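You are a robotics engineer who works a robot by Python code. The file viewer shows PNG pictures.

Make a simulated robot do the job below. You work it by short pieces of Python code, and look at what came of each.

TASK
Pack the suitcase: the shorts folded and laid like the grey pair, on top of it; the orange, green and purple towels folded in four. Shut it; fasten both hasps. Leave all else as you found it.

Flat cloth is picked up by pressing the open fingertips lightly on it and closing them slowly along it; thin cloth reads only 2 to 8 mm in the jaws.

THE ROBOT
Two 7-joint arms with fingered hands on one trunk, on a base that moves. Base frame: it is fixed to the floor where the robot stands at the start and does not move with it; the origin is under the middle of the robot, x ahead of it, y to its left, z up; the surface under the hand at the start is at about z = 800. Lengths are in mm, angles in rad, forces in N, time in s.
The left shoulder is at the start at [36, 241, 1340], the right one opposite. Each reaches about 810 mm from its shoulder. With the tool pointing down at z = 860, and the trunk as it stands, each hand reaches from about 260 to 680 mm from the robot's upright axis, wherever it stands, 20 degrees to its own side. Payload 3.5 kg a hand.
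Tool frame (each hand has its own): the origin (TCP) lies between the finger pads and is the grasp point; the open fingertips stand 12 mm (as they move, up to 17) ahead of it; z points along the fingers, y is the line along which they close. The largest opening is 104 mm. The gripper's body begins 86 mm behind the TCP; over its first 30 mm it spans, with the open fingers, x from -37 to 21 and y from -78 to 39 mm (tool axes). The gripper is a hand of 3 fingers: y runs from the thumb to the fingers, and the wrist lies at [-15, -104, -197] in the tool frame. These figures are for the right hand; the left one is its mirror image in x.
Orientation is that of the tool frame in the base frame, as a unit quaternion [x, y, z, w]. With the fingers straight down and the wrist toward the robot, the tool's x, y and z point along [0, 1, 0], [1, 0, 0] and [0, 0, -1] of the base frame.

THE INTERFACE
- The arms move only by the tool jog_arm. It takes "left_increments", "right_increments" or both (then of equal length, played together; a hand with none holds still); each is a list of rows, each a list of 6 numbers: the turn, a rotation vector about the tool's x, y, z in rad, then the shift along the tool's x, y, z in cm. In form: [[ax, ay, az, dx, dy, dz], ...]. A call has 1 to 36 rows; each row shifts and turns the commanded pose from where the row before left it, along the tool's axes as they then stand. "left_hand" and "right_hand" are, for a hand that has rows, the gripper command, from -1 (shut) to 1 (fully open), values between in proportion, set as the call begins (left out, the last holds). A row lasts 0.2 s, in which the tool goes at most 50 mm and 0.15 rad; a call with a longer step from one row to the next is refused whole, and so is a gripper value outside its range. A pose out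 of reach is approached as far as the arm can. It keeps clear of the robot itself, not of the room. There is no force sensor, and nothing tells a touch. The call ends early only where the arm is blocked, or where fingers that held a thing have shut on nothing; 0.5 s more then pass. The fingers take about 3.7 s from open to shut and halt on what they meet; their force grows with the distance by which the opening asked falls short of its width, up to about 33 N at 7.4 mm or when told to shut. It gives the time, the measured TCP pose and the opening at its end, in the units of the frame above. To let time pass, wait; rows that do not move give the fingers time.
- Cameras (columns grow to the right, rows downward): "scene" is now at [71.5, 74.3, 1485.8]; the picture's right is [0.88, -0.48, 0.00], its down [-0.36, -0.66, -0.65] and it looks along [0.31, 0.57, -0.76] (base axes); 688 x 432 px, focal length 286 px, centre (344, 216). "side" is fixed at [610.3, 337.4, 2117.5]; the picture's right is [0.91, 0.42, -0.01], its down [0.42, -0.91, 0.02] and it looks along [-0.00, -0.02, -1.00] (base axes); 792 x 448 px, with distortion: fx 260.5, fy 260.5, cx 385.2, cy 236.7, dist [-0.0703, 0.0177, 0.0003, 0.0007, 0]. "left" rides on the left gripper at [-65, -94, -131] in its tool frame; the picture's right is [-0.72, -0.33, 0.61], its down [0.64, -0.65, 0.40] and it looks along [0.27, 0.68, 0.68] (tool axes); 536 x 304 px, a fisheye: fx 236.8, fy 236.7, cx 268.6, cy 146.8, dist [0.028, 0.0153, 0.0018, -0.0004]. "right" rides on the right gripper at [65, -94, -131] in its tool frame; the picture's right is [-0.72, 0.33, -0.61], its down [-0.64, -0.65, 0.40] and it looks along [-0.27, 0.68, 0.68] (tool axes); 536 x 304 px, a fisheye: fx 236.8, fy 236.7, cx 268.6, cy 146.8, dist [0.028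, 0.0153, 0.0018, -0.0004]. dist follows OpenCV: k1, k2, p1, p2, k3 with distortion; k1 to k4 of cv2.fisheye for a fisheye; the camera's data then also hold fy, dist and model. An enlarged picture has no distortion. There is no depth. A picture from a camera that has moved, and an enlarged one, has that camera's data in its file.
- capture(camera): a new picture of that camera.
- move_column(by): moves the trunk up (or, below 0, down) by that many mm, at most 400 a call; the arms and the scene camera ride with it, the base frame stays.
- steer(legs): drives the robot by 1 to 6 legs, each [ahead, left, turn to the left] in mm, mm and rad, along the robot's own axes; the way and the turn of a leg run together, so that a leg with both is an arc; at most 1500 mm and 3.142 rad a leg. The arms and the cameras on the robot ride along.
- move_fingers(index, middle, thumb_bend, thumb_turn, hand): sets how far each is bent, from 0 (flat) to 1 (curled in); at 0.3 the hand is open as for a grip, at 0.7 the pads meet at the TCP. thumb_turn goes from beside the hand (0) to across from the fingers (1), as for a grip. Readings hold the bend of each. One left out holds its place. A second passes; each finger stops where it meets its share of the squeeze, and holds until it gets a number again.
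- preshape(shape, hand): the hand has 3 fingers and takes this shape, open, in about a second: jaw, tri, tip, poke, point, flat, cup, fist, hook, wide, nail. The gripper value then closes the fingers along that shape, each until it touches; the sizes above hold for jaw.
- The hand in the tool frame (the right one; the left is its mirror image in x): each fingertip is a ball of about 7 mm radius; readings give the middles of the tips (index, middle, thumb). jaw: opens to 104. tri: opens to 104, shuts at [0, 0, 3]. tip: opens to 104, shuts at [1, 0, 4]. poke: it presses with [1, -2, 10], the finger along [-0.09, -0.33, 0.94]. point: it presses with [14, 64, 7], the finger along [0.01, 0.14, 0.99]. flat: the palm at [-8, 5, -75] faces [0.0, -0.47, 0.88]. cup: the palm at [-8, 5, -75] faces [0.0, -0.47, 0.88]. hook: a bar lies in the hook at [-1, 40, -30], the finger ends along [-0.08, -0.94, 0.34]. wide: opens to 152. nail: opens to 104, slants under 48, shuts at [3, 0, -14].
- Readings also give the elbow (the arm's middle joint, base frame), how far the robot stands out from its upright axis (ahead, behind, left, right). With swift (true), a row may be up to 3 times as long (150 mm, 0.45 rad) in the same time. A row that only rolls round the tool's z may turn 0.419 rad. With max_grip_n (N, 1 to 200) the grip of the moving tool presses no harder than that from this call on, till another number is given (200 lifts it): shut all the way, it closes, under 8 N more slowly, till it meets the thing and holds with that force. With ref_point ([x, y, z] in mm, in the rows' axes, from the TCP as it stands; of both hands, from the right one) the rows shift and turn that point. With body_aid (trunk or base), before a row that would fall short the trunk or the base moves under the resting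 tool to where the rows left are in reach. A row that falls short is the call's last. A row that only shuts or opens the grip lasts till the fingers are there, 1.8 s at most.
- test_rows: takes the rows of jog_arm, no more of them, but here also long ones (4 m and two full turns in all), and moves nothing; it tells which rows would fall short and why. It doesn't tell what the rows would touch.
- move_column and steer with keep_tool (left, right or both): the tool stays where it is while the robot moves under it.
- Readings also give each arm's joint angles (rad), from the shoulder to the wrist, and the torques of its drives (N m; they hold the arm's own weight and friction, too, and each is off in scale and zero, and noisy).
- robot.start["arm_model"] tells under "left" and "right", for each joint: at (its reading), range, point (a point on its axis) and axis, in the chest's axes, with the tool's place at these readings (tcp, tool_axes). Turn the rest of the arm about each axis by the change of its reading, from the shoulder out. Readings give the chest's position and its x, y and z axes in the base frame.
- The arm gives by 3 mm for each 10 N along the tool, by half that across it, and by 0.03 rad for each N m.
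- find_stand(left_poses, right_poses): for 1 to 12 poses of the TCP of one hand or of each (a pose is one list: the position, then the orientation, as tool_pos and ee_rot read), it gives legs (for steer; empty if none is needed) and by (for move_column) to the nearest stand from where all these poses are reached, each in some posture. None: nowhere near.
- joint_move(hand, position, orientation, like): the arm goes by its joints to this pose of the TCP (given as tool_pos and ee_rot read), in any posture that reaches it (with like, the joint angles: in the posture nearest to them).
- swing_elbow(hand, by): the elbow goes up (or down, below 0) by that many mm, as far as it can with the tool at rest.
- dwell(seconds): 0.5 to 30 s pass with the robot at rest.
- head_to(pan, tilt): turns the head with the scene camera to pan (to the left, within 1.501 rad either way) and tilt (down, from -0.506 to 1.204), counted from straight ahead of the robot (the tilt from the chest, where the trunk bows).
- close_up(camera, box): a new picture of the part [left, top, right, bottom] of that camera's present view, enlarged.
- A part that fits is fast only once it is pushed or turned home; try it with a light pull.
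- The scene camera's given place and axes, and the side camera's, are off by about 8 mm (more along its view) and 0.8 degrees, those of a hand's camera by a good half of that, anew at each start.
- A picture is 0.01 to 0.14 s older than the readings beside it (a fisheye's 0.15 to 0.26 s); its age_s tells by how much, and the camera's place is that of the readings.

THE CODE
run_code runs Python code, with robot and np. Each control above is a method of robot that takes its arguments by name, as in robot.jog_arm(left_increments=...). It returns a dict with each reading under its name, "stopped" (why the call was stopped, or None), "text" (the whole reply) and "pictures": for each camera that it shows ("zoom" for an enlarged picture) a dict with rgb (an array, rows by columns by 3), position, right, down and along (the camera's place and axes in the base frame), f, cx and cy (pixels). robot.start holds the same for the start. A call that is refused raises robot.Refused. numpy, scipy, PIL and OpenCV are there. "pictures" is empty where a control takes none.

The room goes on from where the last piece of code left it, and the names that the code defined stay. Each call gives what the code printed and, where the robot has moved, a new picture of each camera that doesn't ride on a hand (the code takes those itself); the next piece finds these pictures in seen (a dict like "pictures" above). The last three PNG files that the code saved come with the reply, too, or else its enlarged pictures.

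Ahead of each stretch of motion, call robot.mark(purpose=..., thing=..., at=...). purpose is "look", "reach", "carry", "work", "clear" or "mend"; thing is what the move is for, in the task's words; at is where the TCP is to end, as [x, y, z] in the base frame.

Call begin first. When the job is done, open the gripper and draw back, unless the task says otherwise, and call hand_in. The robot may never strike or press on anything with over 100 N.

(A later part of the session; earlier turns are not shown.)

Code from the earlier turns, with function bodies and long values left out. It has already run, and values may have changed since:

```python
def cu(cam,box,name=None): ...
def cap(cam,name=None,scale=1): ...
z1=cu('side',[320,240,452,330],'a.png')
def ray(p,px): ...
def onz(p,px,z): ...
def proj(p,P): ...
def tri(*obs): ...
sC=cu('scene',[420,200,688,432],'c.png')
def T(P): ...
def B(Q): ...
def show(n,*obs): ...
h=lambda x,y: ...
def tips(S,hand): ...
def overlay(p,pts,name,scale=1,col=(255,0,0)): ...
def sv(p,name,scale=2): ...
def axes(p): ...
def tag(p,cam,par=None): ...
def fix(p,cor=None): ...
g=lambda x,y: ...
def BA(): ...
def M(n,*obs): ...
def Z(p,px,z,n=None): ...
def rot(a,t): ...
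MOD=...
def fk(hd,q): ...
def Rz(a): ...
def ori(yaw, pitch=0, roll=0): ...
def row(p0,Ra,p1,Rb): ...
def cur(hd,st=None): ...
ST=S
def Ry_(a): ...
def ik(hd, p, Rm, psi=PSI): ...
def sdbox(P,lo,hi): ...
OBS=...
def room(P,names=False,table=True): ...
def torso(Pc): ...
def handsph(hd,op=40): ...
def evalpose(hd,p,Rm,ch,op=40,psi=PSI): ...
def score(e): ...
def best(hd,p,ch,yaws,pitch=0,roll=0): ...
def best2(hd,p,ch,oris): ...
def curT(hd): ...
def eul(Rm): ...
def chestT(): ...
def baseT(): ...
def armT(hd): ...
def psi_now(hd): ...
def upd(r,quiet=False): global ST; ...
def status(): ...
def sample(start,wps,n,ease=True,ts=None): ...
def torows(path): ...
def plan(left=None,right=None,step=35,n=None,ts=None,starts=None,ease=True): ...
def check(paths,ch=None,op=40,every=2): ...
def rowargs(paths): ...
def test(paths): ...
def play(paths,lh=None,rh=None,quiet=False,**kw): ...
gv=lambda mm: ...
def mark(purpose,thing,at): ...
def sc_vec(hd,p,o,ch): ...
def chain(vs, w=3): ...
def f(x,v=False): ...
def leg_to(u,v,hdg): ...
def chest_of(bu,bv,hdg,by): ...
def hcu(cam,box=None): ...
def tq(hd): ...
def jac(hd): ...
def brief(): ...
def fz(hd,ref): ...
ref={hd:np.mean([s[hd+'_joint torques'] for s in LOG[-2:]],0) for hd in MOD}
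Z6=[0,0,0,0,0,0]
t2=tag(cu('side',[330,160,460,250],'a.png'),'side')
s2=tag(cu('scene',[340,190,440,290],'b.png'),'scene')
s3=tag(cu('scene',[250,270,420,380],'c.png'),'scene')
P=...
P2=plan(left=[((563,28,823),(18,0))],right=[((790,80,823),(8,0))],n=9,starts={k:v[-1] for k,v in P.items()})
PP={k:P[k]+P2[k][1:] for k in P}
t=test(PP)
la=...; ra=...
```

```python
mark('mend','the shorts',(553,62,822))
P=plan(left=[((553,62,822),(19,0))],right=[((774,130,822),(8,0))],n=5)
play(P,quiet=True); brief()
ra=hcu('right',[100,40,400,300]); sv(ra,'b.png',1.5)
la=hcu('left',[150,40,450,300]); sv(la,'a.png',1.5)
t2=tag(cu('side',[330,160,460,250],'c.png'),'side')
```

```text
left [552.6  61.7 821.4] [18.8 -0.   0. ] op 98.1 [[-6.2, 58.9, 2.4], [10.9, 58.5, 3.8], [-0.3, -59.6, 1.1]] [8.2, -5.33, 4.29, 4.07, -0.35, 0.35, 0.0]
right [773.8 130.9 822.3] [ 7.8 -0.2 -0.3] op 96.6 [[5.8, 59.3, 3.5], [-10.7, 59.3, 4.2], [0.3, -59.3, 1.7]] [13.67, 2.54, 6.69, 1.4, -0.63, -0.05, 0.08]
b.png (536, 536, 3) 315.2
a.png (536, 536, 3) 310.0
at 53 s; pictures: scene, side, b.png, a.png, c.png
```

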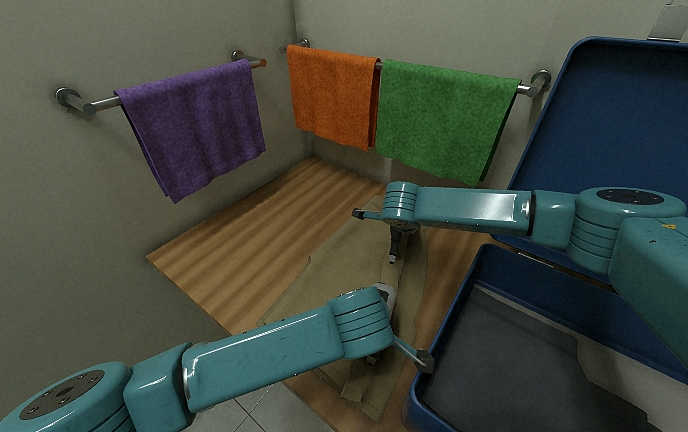

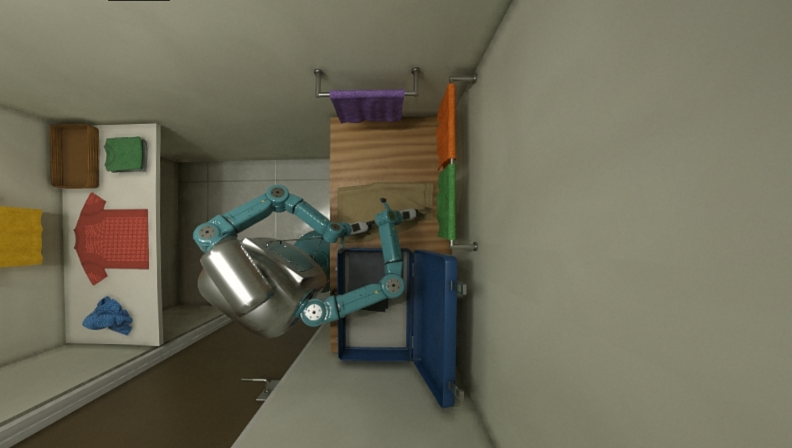

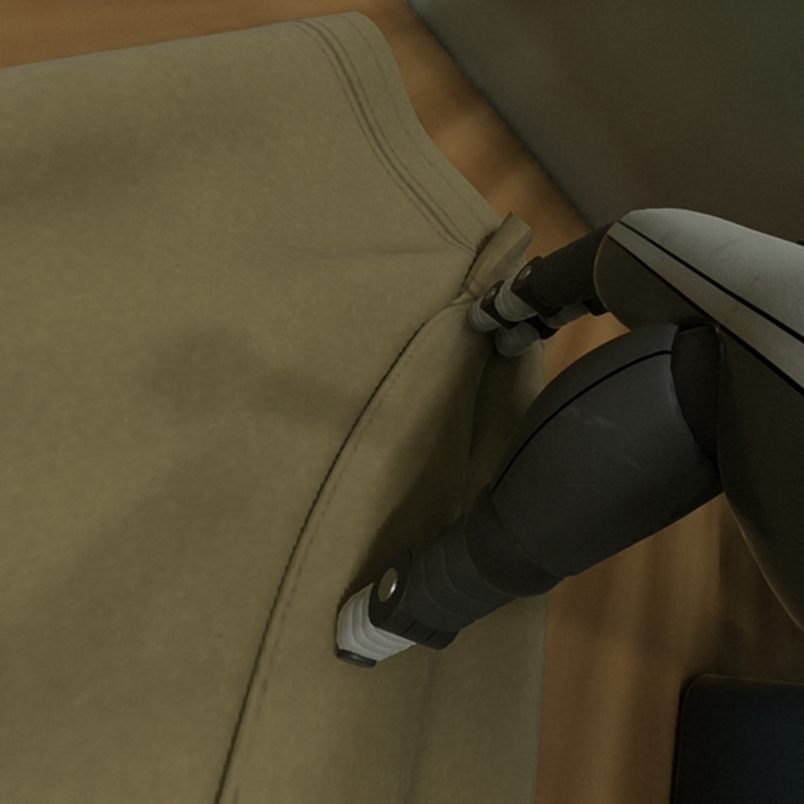

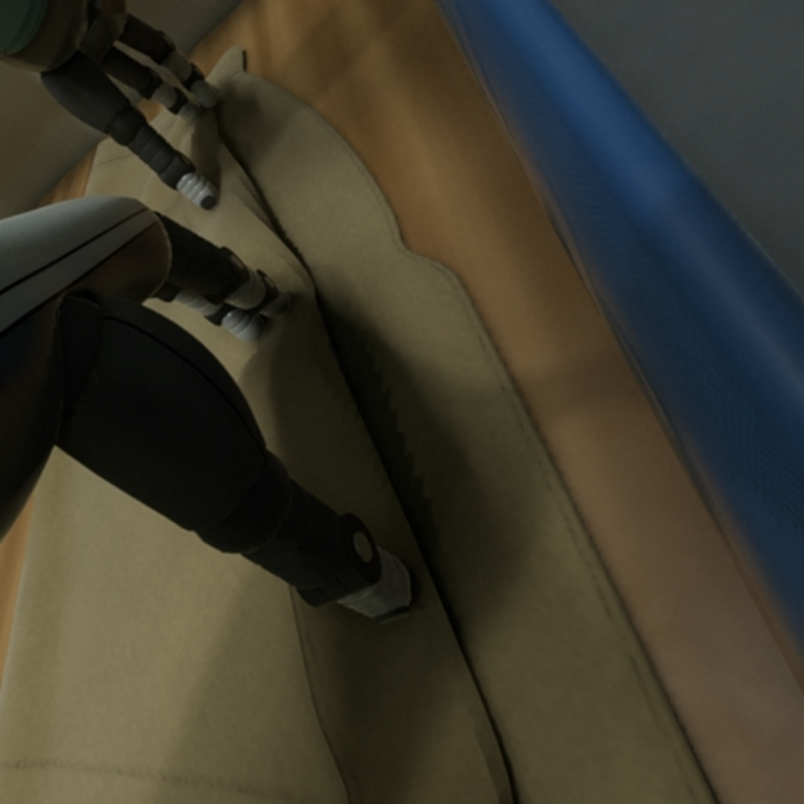

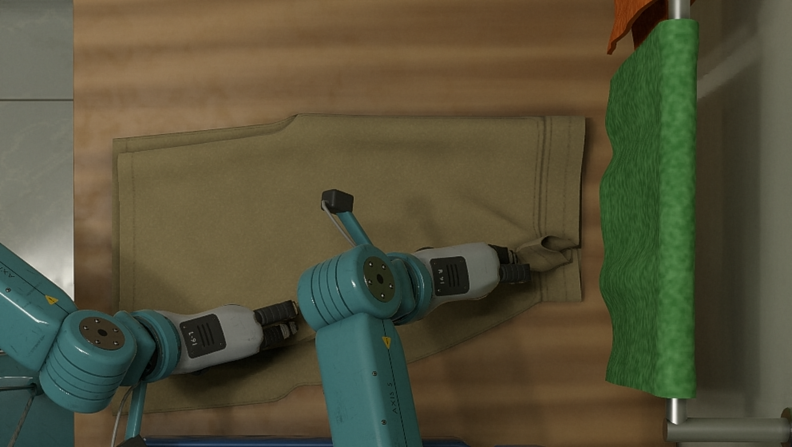

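```python
P=plan(left=[((558,45,819),(19,0)),((566,20,818),(20,0))],right=[((782,105,819),(8,0)),((795,62,818),(8,0))],n=6,ts=[0,.4,1])
P2=plan(left=[((560,35,870),(24,0))],right=[((790,70,870),(8,0))],n=4,starts={k:v[-1] for k,v in P.items()})
PP={k:P[k]+P2[k][1:] for k in P}
check(PP,op=104,every=2); t=test(PP); print(t)
if t.startswith('every'):
    mark('mend','the shorts',(560,35,870))
    play(PP,quiet=True); brief()
    ra=hcu('right',[100,40,400,300]); sv(ra,'b.png',1.5)
    la=hcu('left',[150,40,450,300]); sv(la,'a.png',1.5)
    t2=tag(cu('side',[330,160,460,250],'c.png'),'side')
```

```text
left 10 rows
   0 [553.  62. 821.] [19. -0.  0.] hand 19 q4 1.53 psi ok 56..144 | joints 56..144
   2 [557.  49. 819.] [19. -0.  0.] hand 18 q4 1.51 psi ok 60..140 | joints 60..140
   4 [562.  32. 818.] [20. -0.  0.] hand 22 q4 1.48 psi ok 68..132 | joints 68..132
   6 [566.  20. 818.] [20. -0.  0.] hand 16 q4 1.45 psi ok 76..124 | joints 76..124
   8 [563.  28. 844.] [22. -0.  0.] hand 22 q4 1.51 psi ok 72..128 | joints 72..128
   10 [560.  35. 870.] [24. -0.  0.] hand 32 q4 1.56 psi ok 68..136 | joints 68..136
right 10 rows
   0 [774. 131. 822.] [ 8. -0. -0.] hand 101 q4 1.51 psi ok 28..132 | joints -28..132
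   2 [780. 112. 820.] [ 8. -0. -0.] hand 92 q4 1.57 psi ok 24..132 | joints -28..132
   4 [789.  84. 818.] [ 8. -0.  0.] hand 66 q4 1.65 psi ok 8..128 | joints -28..128
   6 [795.  62. 818.] [ 8. -0.  0.] hand 48 q4 1.70 psi ok 0..124 | joints -32..124
   8 [792.  66. 844.] [ 8. -0.  0.] hand 61 q4 1.74 psi ok 0..124 | joints -32..124
   10 [790.  70. 870.] [ 8. -0.  0.] hand 61 q4 1.77 psi ok -4..124 | joints -32..124
every row is in reach
left [559.9  35.1 869.9] [24.1  0.3  0.5] op 96.0 [[-6.2, 57.4, 2.9], [10.9, 58.5, 3.8], [-0.3, -59.6, 1.1]] [7.86, -6.47, 4.6, 3.59, -0.54, 0.17, 0.02]
right [788.9  69.6 869.5] [7.8 0.  0.4] op 96.6 [[5.8, 59.3, 3.5], [-10.7, 59.3, 4.2], [0.3, -59.3, 1.7]] [11.78, 2.77, 7.54, 1.11, -0.66, 0.01, 0.08]
b.png (536, 536, 3) 315.2
a.png (536, 536, 3) 310.0
at 60 s; pictures: scene, side, b.png, a.png, c.png
```

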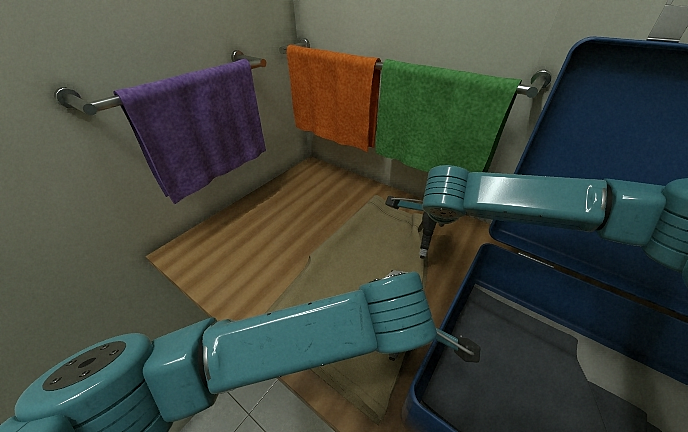

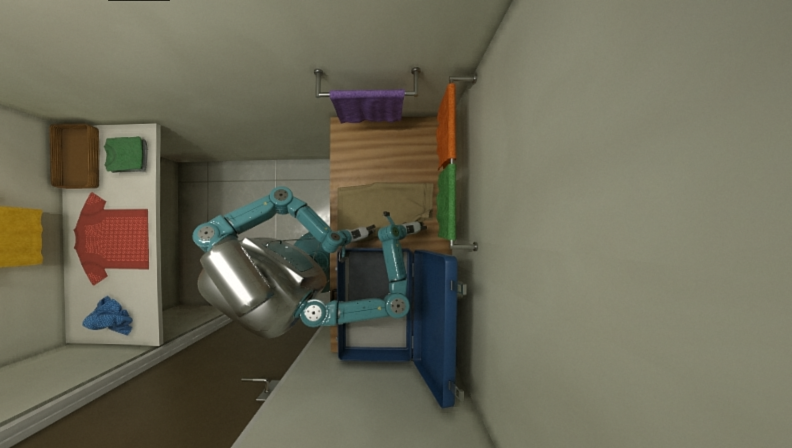

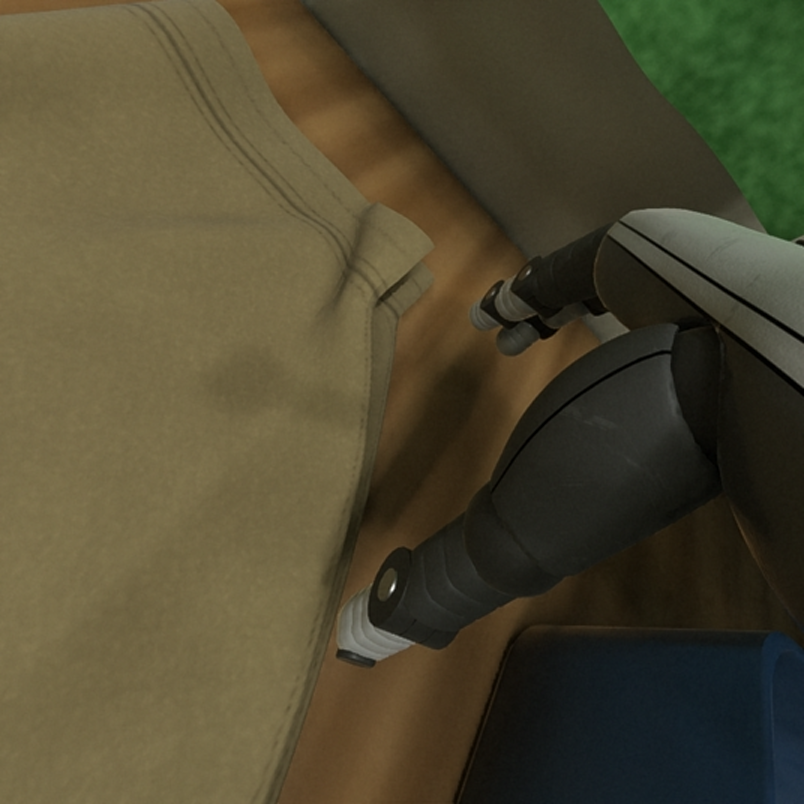

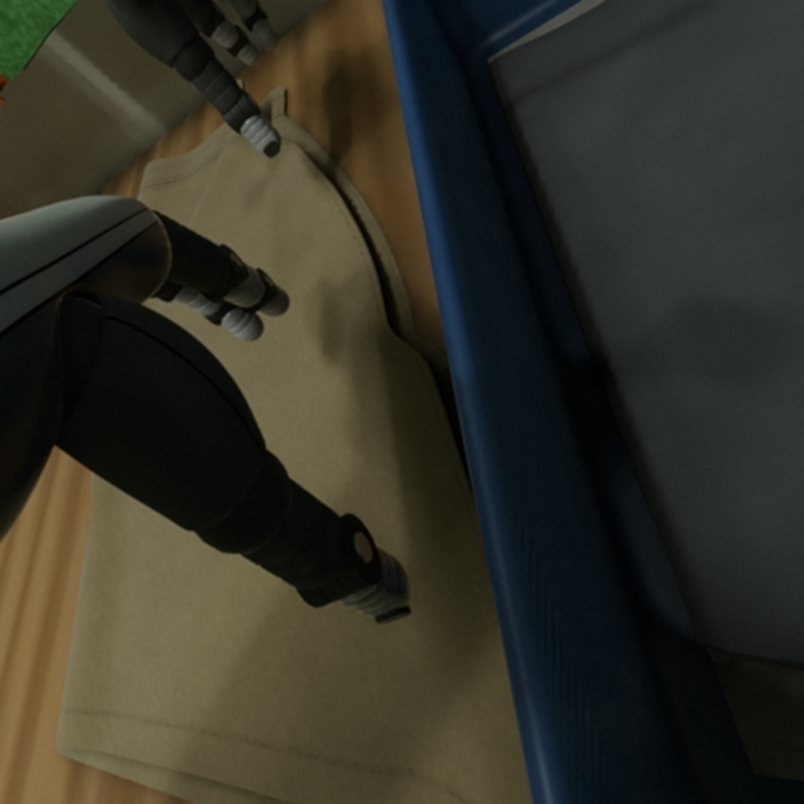

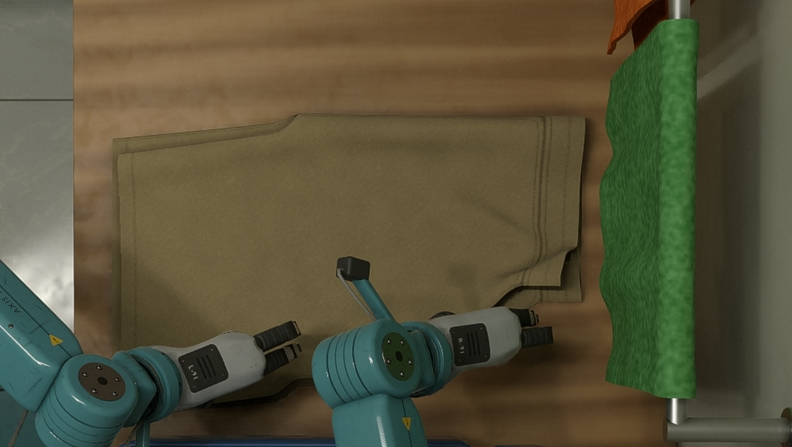

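```python
status()
tH=tag(cu('side',[230,360,300,415],'a.png'),'side')
lc=hcu('left',[250,0,536,220]); sv(lc,'b.png',2)
for (bu,bv,hd,by) in ((150,30,0,-60),):
    C_=chest_of(bu,bv,hd,by)
    st={'left':((625,255,815),ori(-5)),'right':((625,50,815),ori(5))}
    check(plan(left=[((640,230,1120),(-5,20)),((690,100,1215),(-8,30)),((750,-89,1150),(-10,20)),((500,-89,840),(-10,-15))],right=[((640,25,1120),(5,20)),((690,-105,1215),(2,30)),((750,-294,1150),(0,20)),((500,-294,840),(0,-15))],starts=st,step=48),C_,every=3)
```

```text
t 57.8 base [ 174.8 -173.8   55.5] chest [ 207.3 -129.7 1181. ] pitch 0.149
  left [559.9  35.1 869.9] [24.1  0.3  0.5] op 96.0 elb [ 239.4  176.7 1038. ] psi 84.0 q [1.21, -0.22, -1.52, 1.56, 0.46, -1.47, 1.16]
  right [788.9  69.6 869.5] [7.8 0.  0.4] op 96.6 elb [ 714.2 -234.6 1119.7] psi 88.0 q [1.4, 1.0, -1.51, 1.78, 0.7, -1.47, 1.73]
b.png (536, 536, 3) 200.7
left 40 rows
   0 [625. 255. 815.] [-5. -0.  0.] hand 212 q4 1.74 psi ok -8..96 108..132 | joints -8..132
   3 [625. 254. 872.] [-5.  3.  0.] hand 212 q4 1.92 psi ok -8..84 112..128 | joints -8..128
   6 [627. 252. 945.] [-5.  7.  0.] hand 214 q4 2.11 psi ok -8..80 104..124 | joints -8..124
   9 [ 631.  245. 1023.] [-5. 12. -0.] hand 219 q4 2.26 psi ok -8..76 88..120 | joints -8..120
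   12 [ 637.  234. 1099.] [-5. 18.  0.] hand 222 q4 2.34 psi ok -8..64 84..124 | joints -8..124
   15 [ 655.  193. 1171.] [-6. 24. -0.] hand 207 q4 2.31 psi ok -4..64 80..136 | joints -4..136
   18 [ 691.   97. 1215.] [-8. 30.  0.] hand 174 q4 2.10 psi ok 12..160 | joints 12..160
   21 [ 730.  -24. 1191.] [-9. 25.  0.] hand 80 q4 1.63 psi ok -180..-180 28..176 | joints -180..-180 28..176
   24 [ 750.  -89. 1146.] [-10.  19.   0.] hand 39 q4 1.25 psi ok 40..164 | joints 40..164
   27 [ 733.  -89. 1093.] [-10.  11.  -0.] hand 47 q4 1.20 psi ok 40..160 | joints 40..160
   30 [ 692.  -89. 1032.] [-10.   3.   0.] hand 64 q4 1.25 psi ok 44..160 | joints 44..160
   33 [636. -89. 967.] [-10.  -4.  -0.] hand 67 q4 1.34 psi ok 48..156 | joints 48..156
   36 [573. -89. 905.] [-10.  -9.   0.] hand 34 q4 1.40 psi ok 52..148 | joints 52..148
   39 [516. -89. 854.] [-10. -14.  -0.] hand 24 q4 1.43 psi ok 56..140 | joints 56..140
   40 [500. -89. 840.] [-10. -15.  -0.] hand 7 q4 1.43 psi ok 56..136 | joints 56..136
right 40 rows
   0 [625.  50. 815.] [ 5. -0.  0.] hand 40 q4 1.40 psi ok 24..144 | joints 24..144
   3 [625.  49. 872.] [5. 3. 0.] hand 58 q4 1.60 psi ok 24..152 | joints 24..152
   6 [627.  47. 945.] [ 5.  7. -0.] hand 77 q4 1.79 psi ok 24..160 | joints 24..160
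   9 [ 631.   40. 1023.] [ 5. 12.  0.] hand 125 q4 1.94 psi ok 28..168 | joints 28..168
   12 [ 637.   29. 1099.] [ 5. 18.  0.] hand 157 q4 2.05 psi ok -180..-180 28..176 | joints -180..-180 28..176
   15 [ 655.  -12. 1171.] [ 4. 24. -0.] hand 140 q4 2.13 psi ok 24..176 | joints 24..176
   18 [ 691. -108. 1215.] [ 2. 30.  0.] hand 121 q4 2.19 psi ok 0..148 | joints 0..148
   21 [ 730. -229. 1191.] [ 1. 25.  0.] hand 79 q4 2.02 psi ok -32..120 | joints -32..120
   24 [ 750. -294. 1146.] [ 0. 19.  0.] hand 39 q4 1.83 psi ok -148..-144 -48..112 | joints -148..-144 -48..112
   27 [ 733. -294. 1093.] [ 0. 11.  0.] hand 47 q4 1.80 psi ok -148..-144 -48..116 | joints -148..-144 -48..116
   30 [ 692. -294. 1032.] [0. 3. 0.] hand 65 q4 1.86 psi ok -144..-144 -44..116 | joints -144..-144 -44..116
   33 [ 636. -294.  967.] [ 0. -4.  0.] hand 112 q4 1.95 psi ok -144..-144 -32..52 76..112 | joints -144..-144 -32..112
   36 [ 573. -294.  905.] [ 0. -9.  0.] hand 86 q4 2.02 psi ok -140..-140 -20..52 84..112 | joints -140..-140 -20..112
   39 [ 516. -294.  854.] [  0. -14.   0.] hand 24 q4 2.06 psi ok -136..-136 -16..56 92..116 | joints -136..-136 -16..116
   40 [ 500. -294.  840.] [  0. -15.   0.] hand 7 q4 2.06 psi ok -136..-136 -16..56 92..116 | joints -136..-136 -16..116
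at 63 s; pictures: a.png, b.png
```

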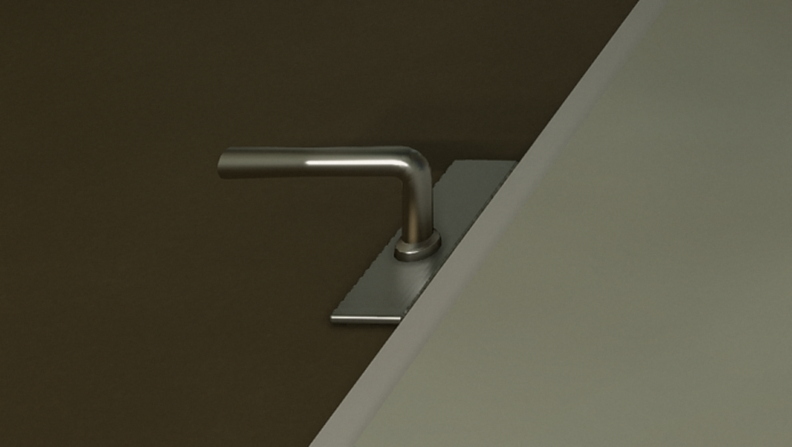

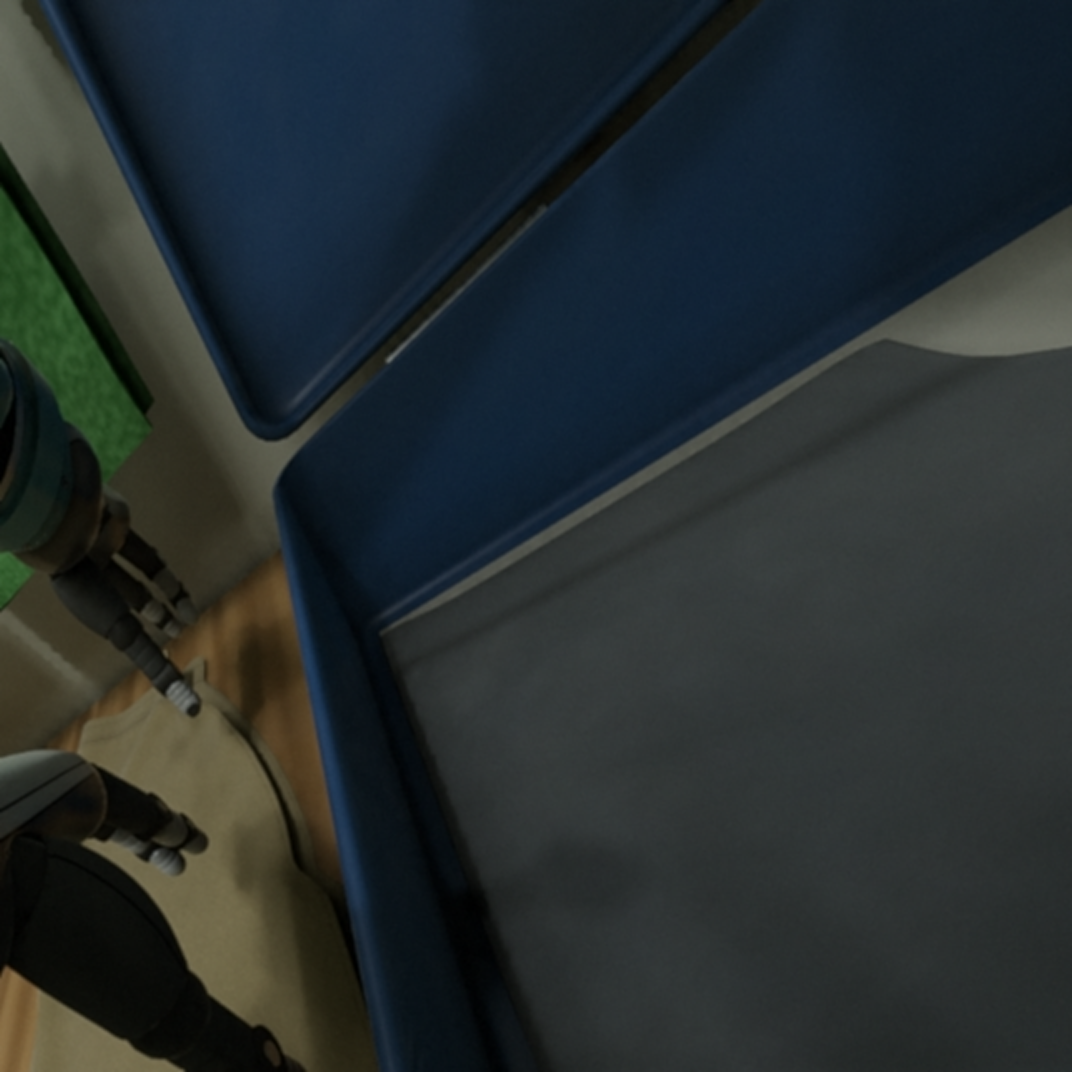

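```python
M('grey waistR',(lc,h(888,339)),(z1,(477,244)),(sC,(507,146)))
M('grey waistL',(lc,h(380,632)),(z1,(481,60)))
M('hinge L end',(lc,h(390,358)),(z1,(529,115)))
def onv(p,px,v):
    o,d=ray(fix(p),px); o=T(o); d=T(d); return o+d*(v-o[1])/d[1]
def onu(p,px,u):
    o,d=ray(fix(p),px); o=T(o); d=T(d); return o+d*(u-o[0])/d[0]
for v in (-580,-600,-620):
    a=onv(tH,(418,245),v); print(a, Z(tH,(415,160),a[2]), Z(tH,(220,163),a[2]), 'frame',onv(tH,(480,200),-575))
```

```text
grey waistR [ 751.1 -243.2  812.6] [0.7, 0.3, 0.8]
grey waistL [754.5 -53.9 819.6] [0.3, 0.3]
hinge L end [794.9 -98.7 915.1] [0.6, 0.6]
[ 206.3 -580.  1142.8] [ 205.1 -534.9 1142.8] [ 101.8 -538.  1142.8] frame [ 224.9 -575.  1111.8]
[ 191.  -600.  1112.1] [ 189.7 -553.5 1112.1] [  83.1 -556.7 1112.1] frame [ 224.9 -575.  1111.8]
[ 175.6 -620.  1081.3] [ 174.3 -572.1 1081.3] [  64.4 -575.3 1081.3] frame [ 224.9 -575.  1111.8]
at 63 s; pictures: none, as the robot has not moved
```

```python
OBS['doorh']=([60,-620,1060],[225,-530,1160])
P=plan(left=[((575,150,885),(12,0)),((620,252,875),(-4,0))],right=[((700,62,880),(8,0)),((622,52,875),(6,0))],step=35)
check(P,op=80,every=3); t=test(P); print(t)
C_=chest_of(140,45,-6,-160)
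check({k:[v[-1]] for k,v in P.items()},C_,op=80)
if t.startswith('every'):
    mark('reach','the shorts',(620,252,875))
    play(P,lh=gv(78),rh=gv(78))
    upd(robot.steer(legs=[leg_to(140,45,-6)],keep_tool='both'))
    upd(robot.head_to(pan=0.05,tilt=0.72),True)
    t2=tag(cu('side',[330,160,460,250],'c.png'),'side')
    ra=hcu('right',[60,20,400,300]); sv(ra,'b.png',1.5)
    la=hcu('left',[150,20,490,300]); sv(la,'a.png',1.5)
```

```text
left 9 rows
   0 [560.  35. 870.] [24.  0.  0.] hand 34 q4 1.56 psi ok 68..136 | joints 68..136
   3 [567. 106. 882.] [17.  0.  0.] hand 90 q4 1.53 psi ok 48..156 | joints 48..156
   6 [589. 195. 884.] [ 5. -0.  0.] hand 164 q4 1.23 psi ok 32..164 | joints 32..164
   9 [620. 252. 875.] [-4. -0.  0.] hand 216 q4 0.66 psi ok 32..152 | joints 32..152
right 9 rows
   0 [789.  70. 870.] [8. 0. 0.] hand 66 q4 1.78 psi ok -4..124 | joints -32..124
   3 [738.  66. 878.] [8. 0. 0.] hand 76 q4 1.95 psi ok 8..124 | joints -16..124
   6 [669.  58. 879.] [ 7. -0.  0.] hand 69 q4 2.13 psi ok 72..132 | joints -4..4 72..132
   9 [622.  52. 875.] [ 6. -0.  0.] hand 61 q4 2.21 psi ok 88..136 | joints 88..136
every row is in reach
left 0 rows
   0 [620. 252. 875.] [-4. -0.  0.] hand 216 q4 2.27 psi ok -12..80 | joints -12..116
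right 0 rows
   0 [622.  52. 875.] [ 6. -0.  0.] hand 61 q4 1.75 psi ok 32..40 64..172 | joints 32..172
t 67.9 base [ 174.8 -173.8   55.5] chest [ 207.4 -129.8 1181.4] pitch 0.149
  left [620.5 252.4 873.3] [-3.9  0.2 -0.3] op 78.7 elb [ 247.3  207.9 1104.4] psi 88.0 q [1.45, -0.18, -1.41, 0.65, 1.42, -0.85, -0.29]
  right [622.9  51.5 874.6] [6.1 0.1 0.1] op 76.5 elb [ 700.8 -188.4 1090.5] psi 88.0 q [1.32, 0.82, -1.52, 2.22, 0.68, -1.94, 2.17]
  err left [ 0.5  0.4 -1.7]
  err right [ 0.9 -0.5 -0.4]
t 77.1 base [139.3  48.9  -5.8] chest [ 192.6   41.6 1181.9] pitch 0.148
  left [618.  254.4 873.6] [-4.1  0.1 -0.5] op 78.7 elb [ 397.6  528.2 1118.5] psi 88.0 q [1.29, 1.15, -1.5, 2.26, 0.6, -1.21, 1.32]
  right [621.1  53.7 874.5] [ 6.2  0.2 -0.1] op 76.5 elb [ 475.2 -247.5 1094.6] psi 100.0 q [1.44, 0.16, -1.64, 1.76, 0.63, -1.43, 1.47]
b.png (536, 536, 3) 256.8
a.png (536, 536, 3) 248.3
at 78 s; pictures: scene, side, c.png, b.png, a.png
```

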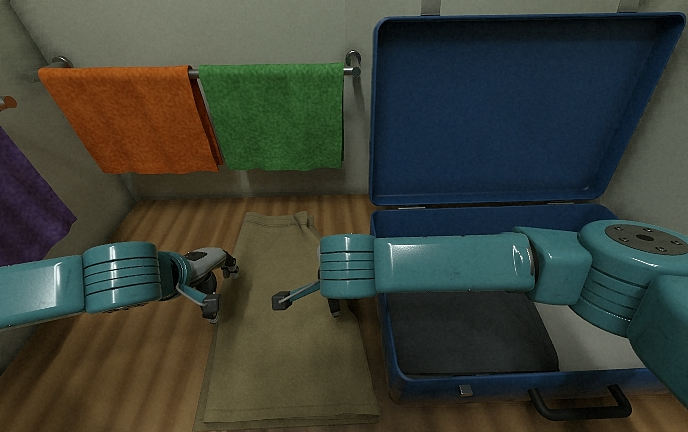

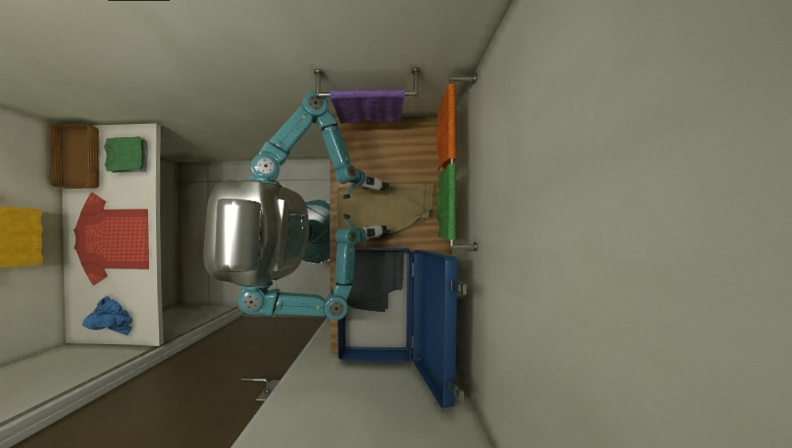

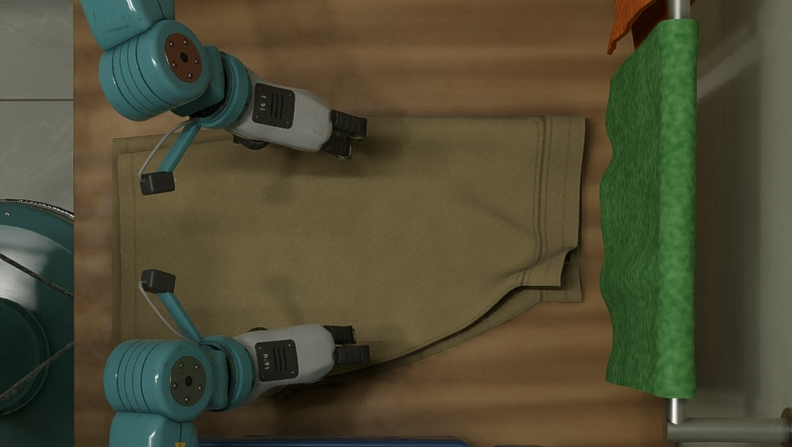

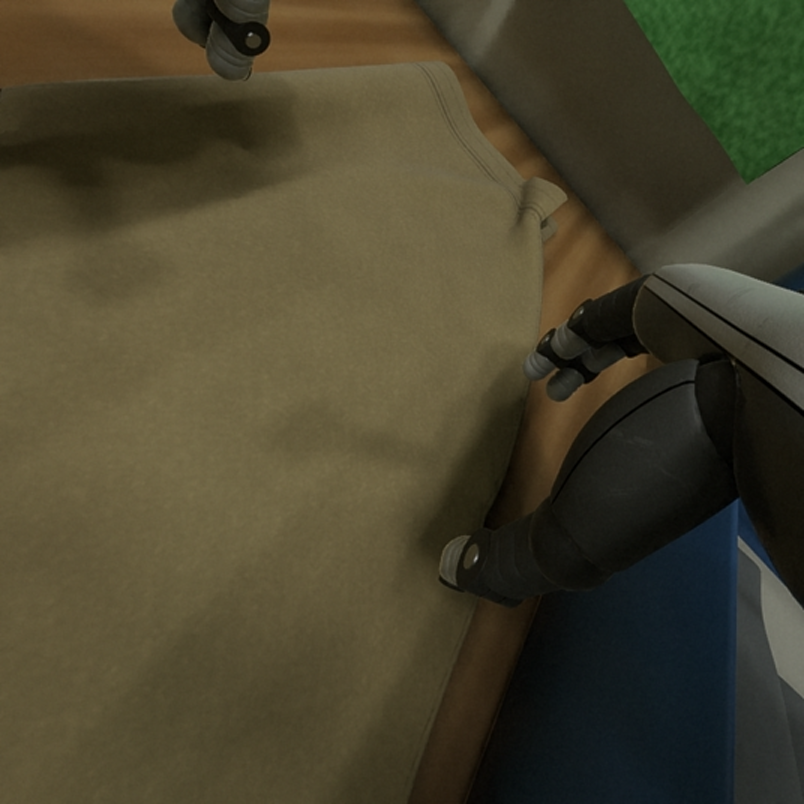

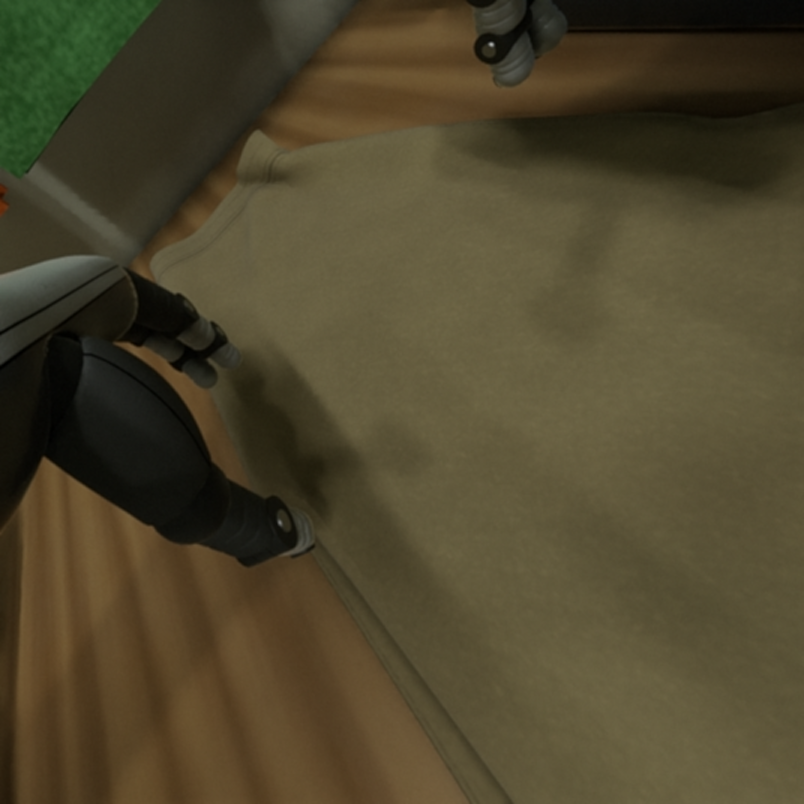

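```python
print(ST['left_joint torques'])
t3=tag(cu('side',[290,60,420,135],'a.png'),'side')
mark('reach','the shorts',curT('left')[0])
upd(robot.swing_elbow(hand='left',by=-125)); print(ST['left_joint torques'])
s1=tag(cu('scene',[180,190,400,432],'c.png'),'scene')
t2=tag(cu('side',[330,160,460,250],'b.png'),'side')
```

```text
[6.95, 3.01, 4.82, 2.51, -0.48, 0.18, 0.03]
t 80.0 base [139.3  48.9  -5.8] chest [ 192.5   41.7 1182.6] pitch 0.147
  left [618.1 254.2 873.7] [-4.1 -0.  -0.6] op 78.7 elb [348.3 490.  993.4] psi 56.0 q [0.48, 0.87, -0.52, 2.26, 0.49, -1.48, 0.86]
  right [621.4  53.6 874.6] [ 6.2  0.2 -0.1] op 76.5 elb [ 475.1 -247.4 1094.8] psi 100.0 q [1.44, 0.16, -1.64, 1.75, 0.63, -1.43, 1.47]
[6.4, 5.74, 3.89, 3.85, -0.44, 0.33, 0.01]
at 80 s; pictures: scene, side, a.png, c.png, b.png
```

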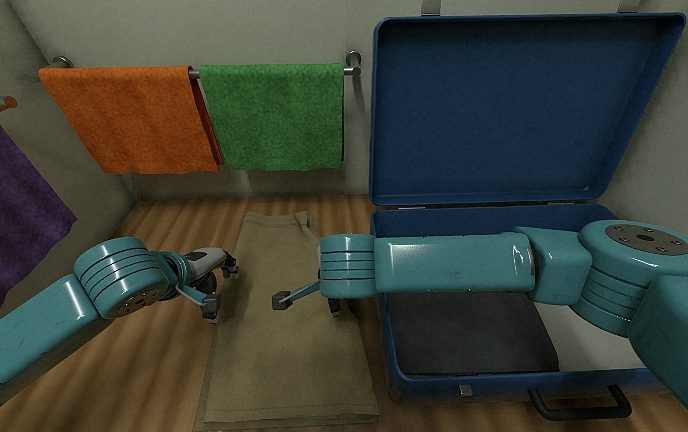

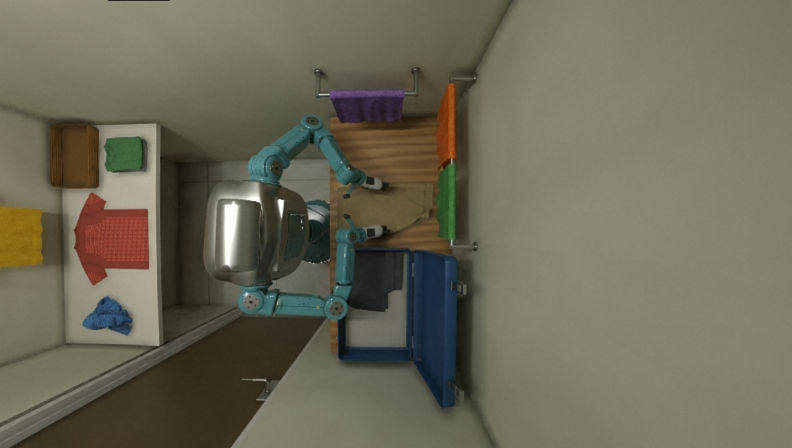

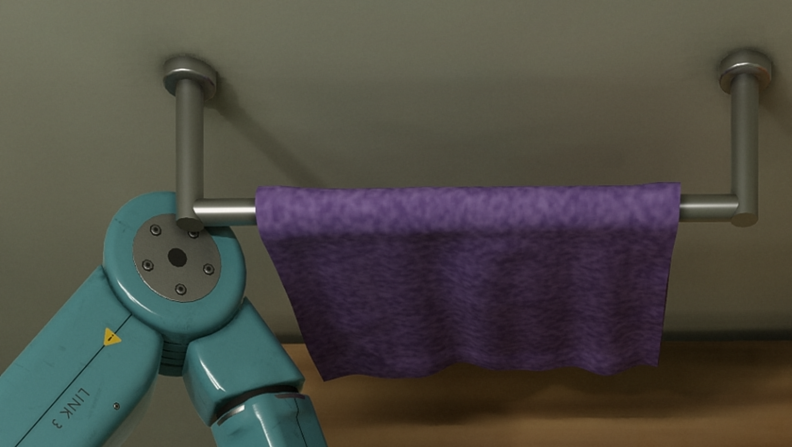

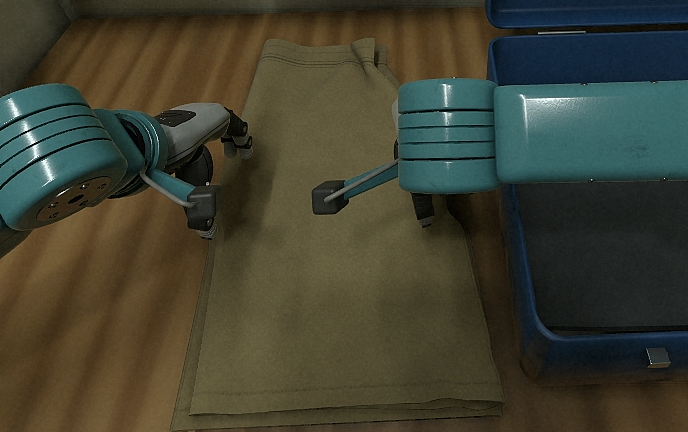

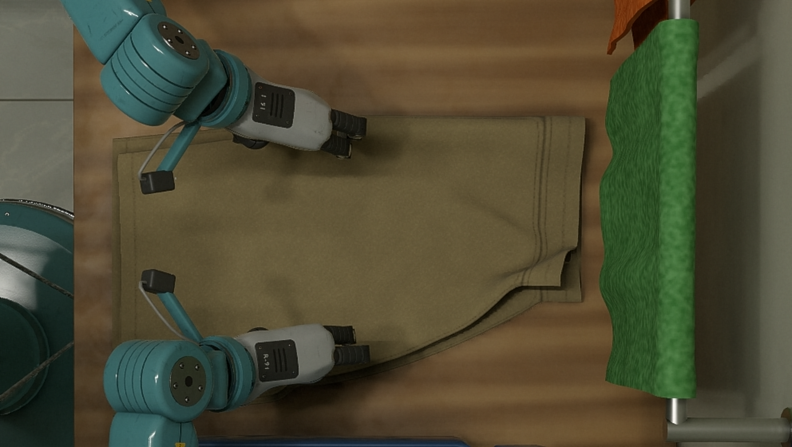

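```python
def press(hands,target=3.5,maxn=5,st=0.2):
    done=set(hd for hd in hands if fz(hd,ref[hd])>target)
    for i in range(maxn):
        a={hd+'_increments':[[0,0,0]+list(curT(hd)[1].T@[0,0,-st])] for hd in hands if hd not in done}
        if not a: break
        upd(robot.jog_arm(**a),True)
        for hd in hands:
            F=fz(hd,ref[hd]); print('   ',hd,curT(hd)[0],'F',round(F,1))
            if F>target: done.add(hd)
mark('reach','the shorts',(625,250,816))
play(plan(left=[((624,251,845),(-3,0)),((625,250,823),(-2,0))],right=[((624,55,845),(4,0)),((625,55,823),(3,0))],n=6),quiet=True)
ref={hd:tq(hd) for hd in MOD}; brief()
play(plan(left=[((625,250,815),(-2,0))],right=[((625,55,815),(3,0))],n=3),quiet=True); brief()
print([round(fz(hd,ref[hd]),1) for hd in MOD])
press(['left','right'],target=3.2,maxn=3)
brief()
```

```text
left [625.1 250.5 823. ] [-2.2 -0.1  0.1] op 78.7 [[-6.4, 45.2, 4.1], [11.1, 46.1, 3.7], [0.2, -47.5, 2.7]] [6.38, 5.6, 3.99, 4.94, -0.37, 0.35, 0.0]
right [624.5  55.3 823. ] [ 3.1  0.1 -0.4] op 76.5 [[5.9, 45.3, 4.2], [-10.7, 46.2, 4.1], [0.1, -46.5, 2.7]] [13.13, 0.1, 7.24, 2.7, -0.65, 0.14, 0.04]
left [625.  249.9 815.7] [-1.8  0.3  0.1] op 78.6 [[-6.4, 45.6, 4.1], [11.1, 46.1, 3.7], [0.2, -47.5, 2.7]] [5.54, 4.89, 3.09, 4.09, -0.07, 0.26, -0.03]
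right [624.5  54.8 815.7] [3.1 0.1 0.2] op 76.3 [[5.9, 45.3, 4.2], [-10.7, 46.2, 4.1], [0.1, -46.5, 2.7]] [11.99, -0.58, 6.41, 2.85, -0.39, 0.04, 0.12]
[2.7, 2.3]
    left [625.1 249.8 814.9] F 4.7
    right [624.4  54.9 815.2] F 4.6
left [625.1 249.8 814.9] [-1.8  0.5  0.1] op 76.8 [[-6.4, 45.6, 4.1], [11.1, 46.1, 3.7], [0.2, -47.5, 2.7]] [4.61, 5.08, 2.59, 3.69, 0.01, 0.03, -0.01]
right [624.4  54.9 815.2] [3.1 0.3 0.2] op 76.5 [[5.9, 45.3, 4.2], [-10.7, 46.2, 4.1], [0.1, -46.5, 2.7]] [11.39, -0.67, 5.64, 2.16, -0.12, 0.07, 0.11]
at 84 s; pictures: scene, side
```

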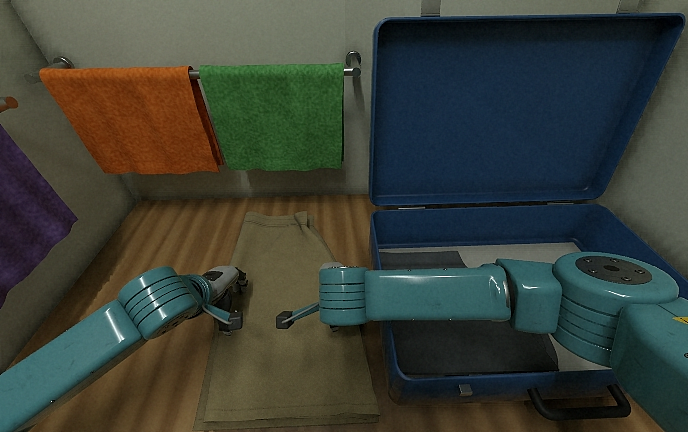

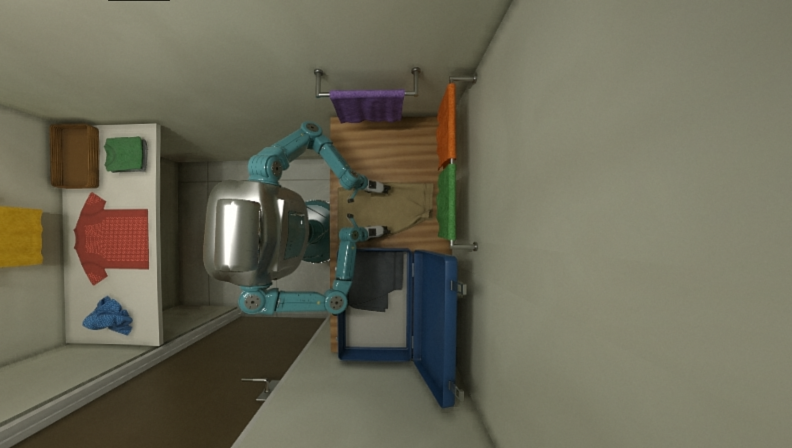

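```python
mark('work','the shorts',(625,250,815))
upd(robot.jog_arm(left_increments=[Z6]*8,right_increments=[Z6]*8,left_hand=-1,right_hand=-1,max_grip_n=14),True); brief(); print(ST['time_s'],ST['left_bend'],ST['right_bend'])
ra=hcu('right',[100,40,400,300]); sv(ra,'b.png',1.5)
la=hcu('left',[150,40,450,300]); sv(la,'a.png',1.5)
t2=tag(cu('side',[330,160,460,250],'c.png'),'side')
```

```text
left [624.9 249.5 816.6] [-1.8  0.4 -0. ] op 0.0 [[-9.0, 1.2, 4.3], [10.8, 1.8, 3.3], [-2.0, -18.0, 5.1]] [4.28, 5.53, 2.26, 2.32, 0.01, -0.09, -0.04]
right [623.5  56.5 816.6] [3.2 0.1 0.5] op 0.0 [[2.7, -0.2, 3.0], [-12.0, 0.5, 4.2], [-1.8, -19.4, 3.9]] [10.45, 1.28, 4.84, 1.35, -0.09, -0.46, -0.01]
89.9 [0.7, 0.71, 0.65, 1.0] [0.71, 0.71, 0.64, 1.0]
b.png (536, 536, 3) 315.2
a.png (536, 536, 3) 310.0
at 91 s; pictures: scene, side, b.png, a.png, c.png
```

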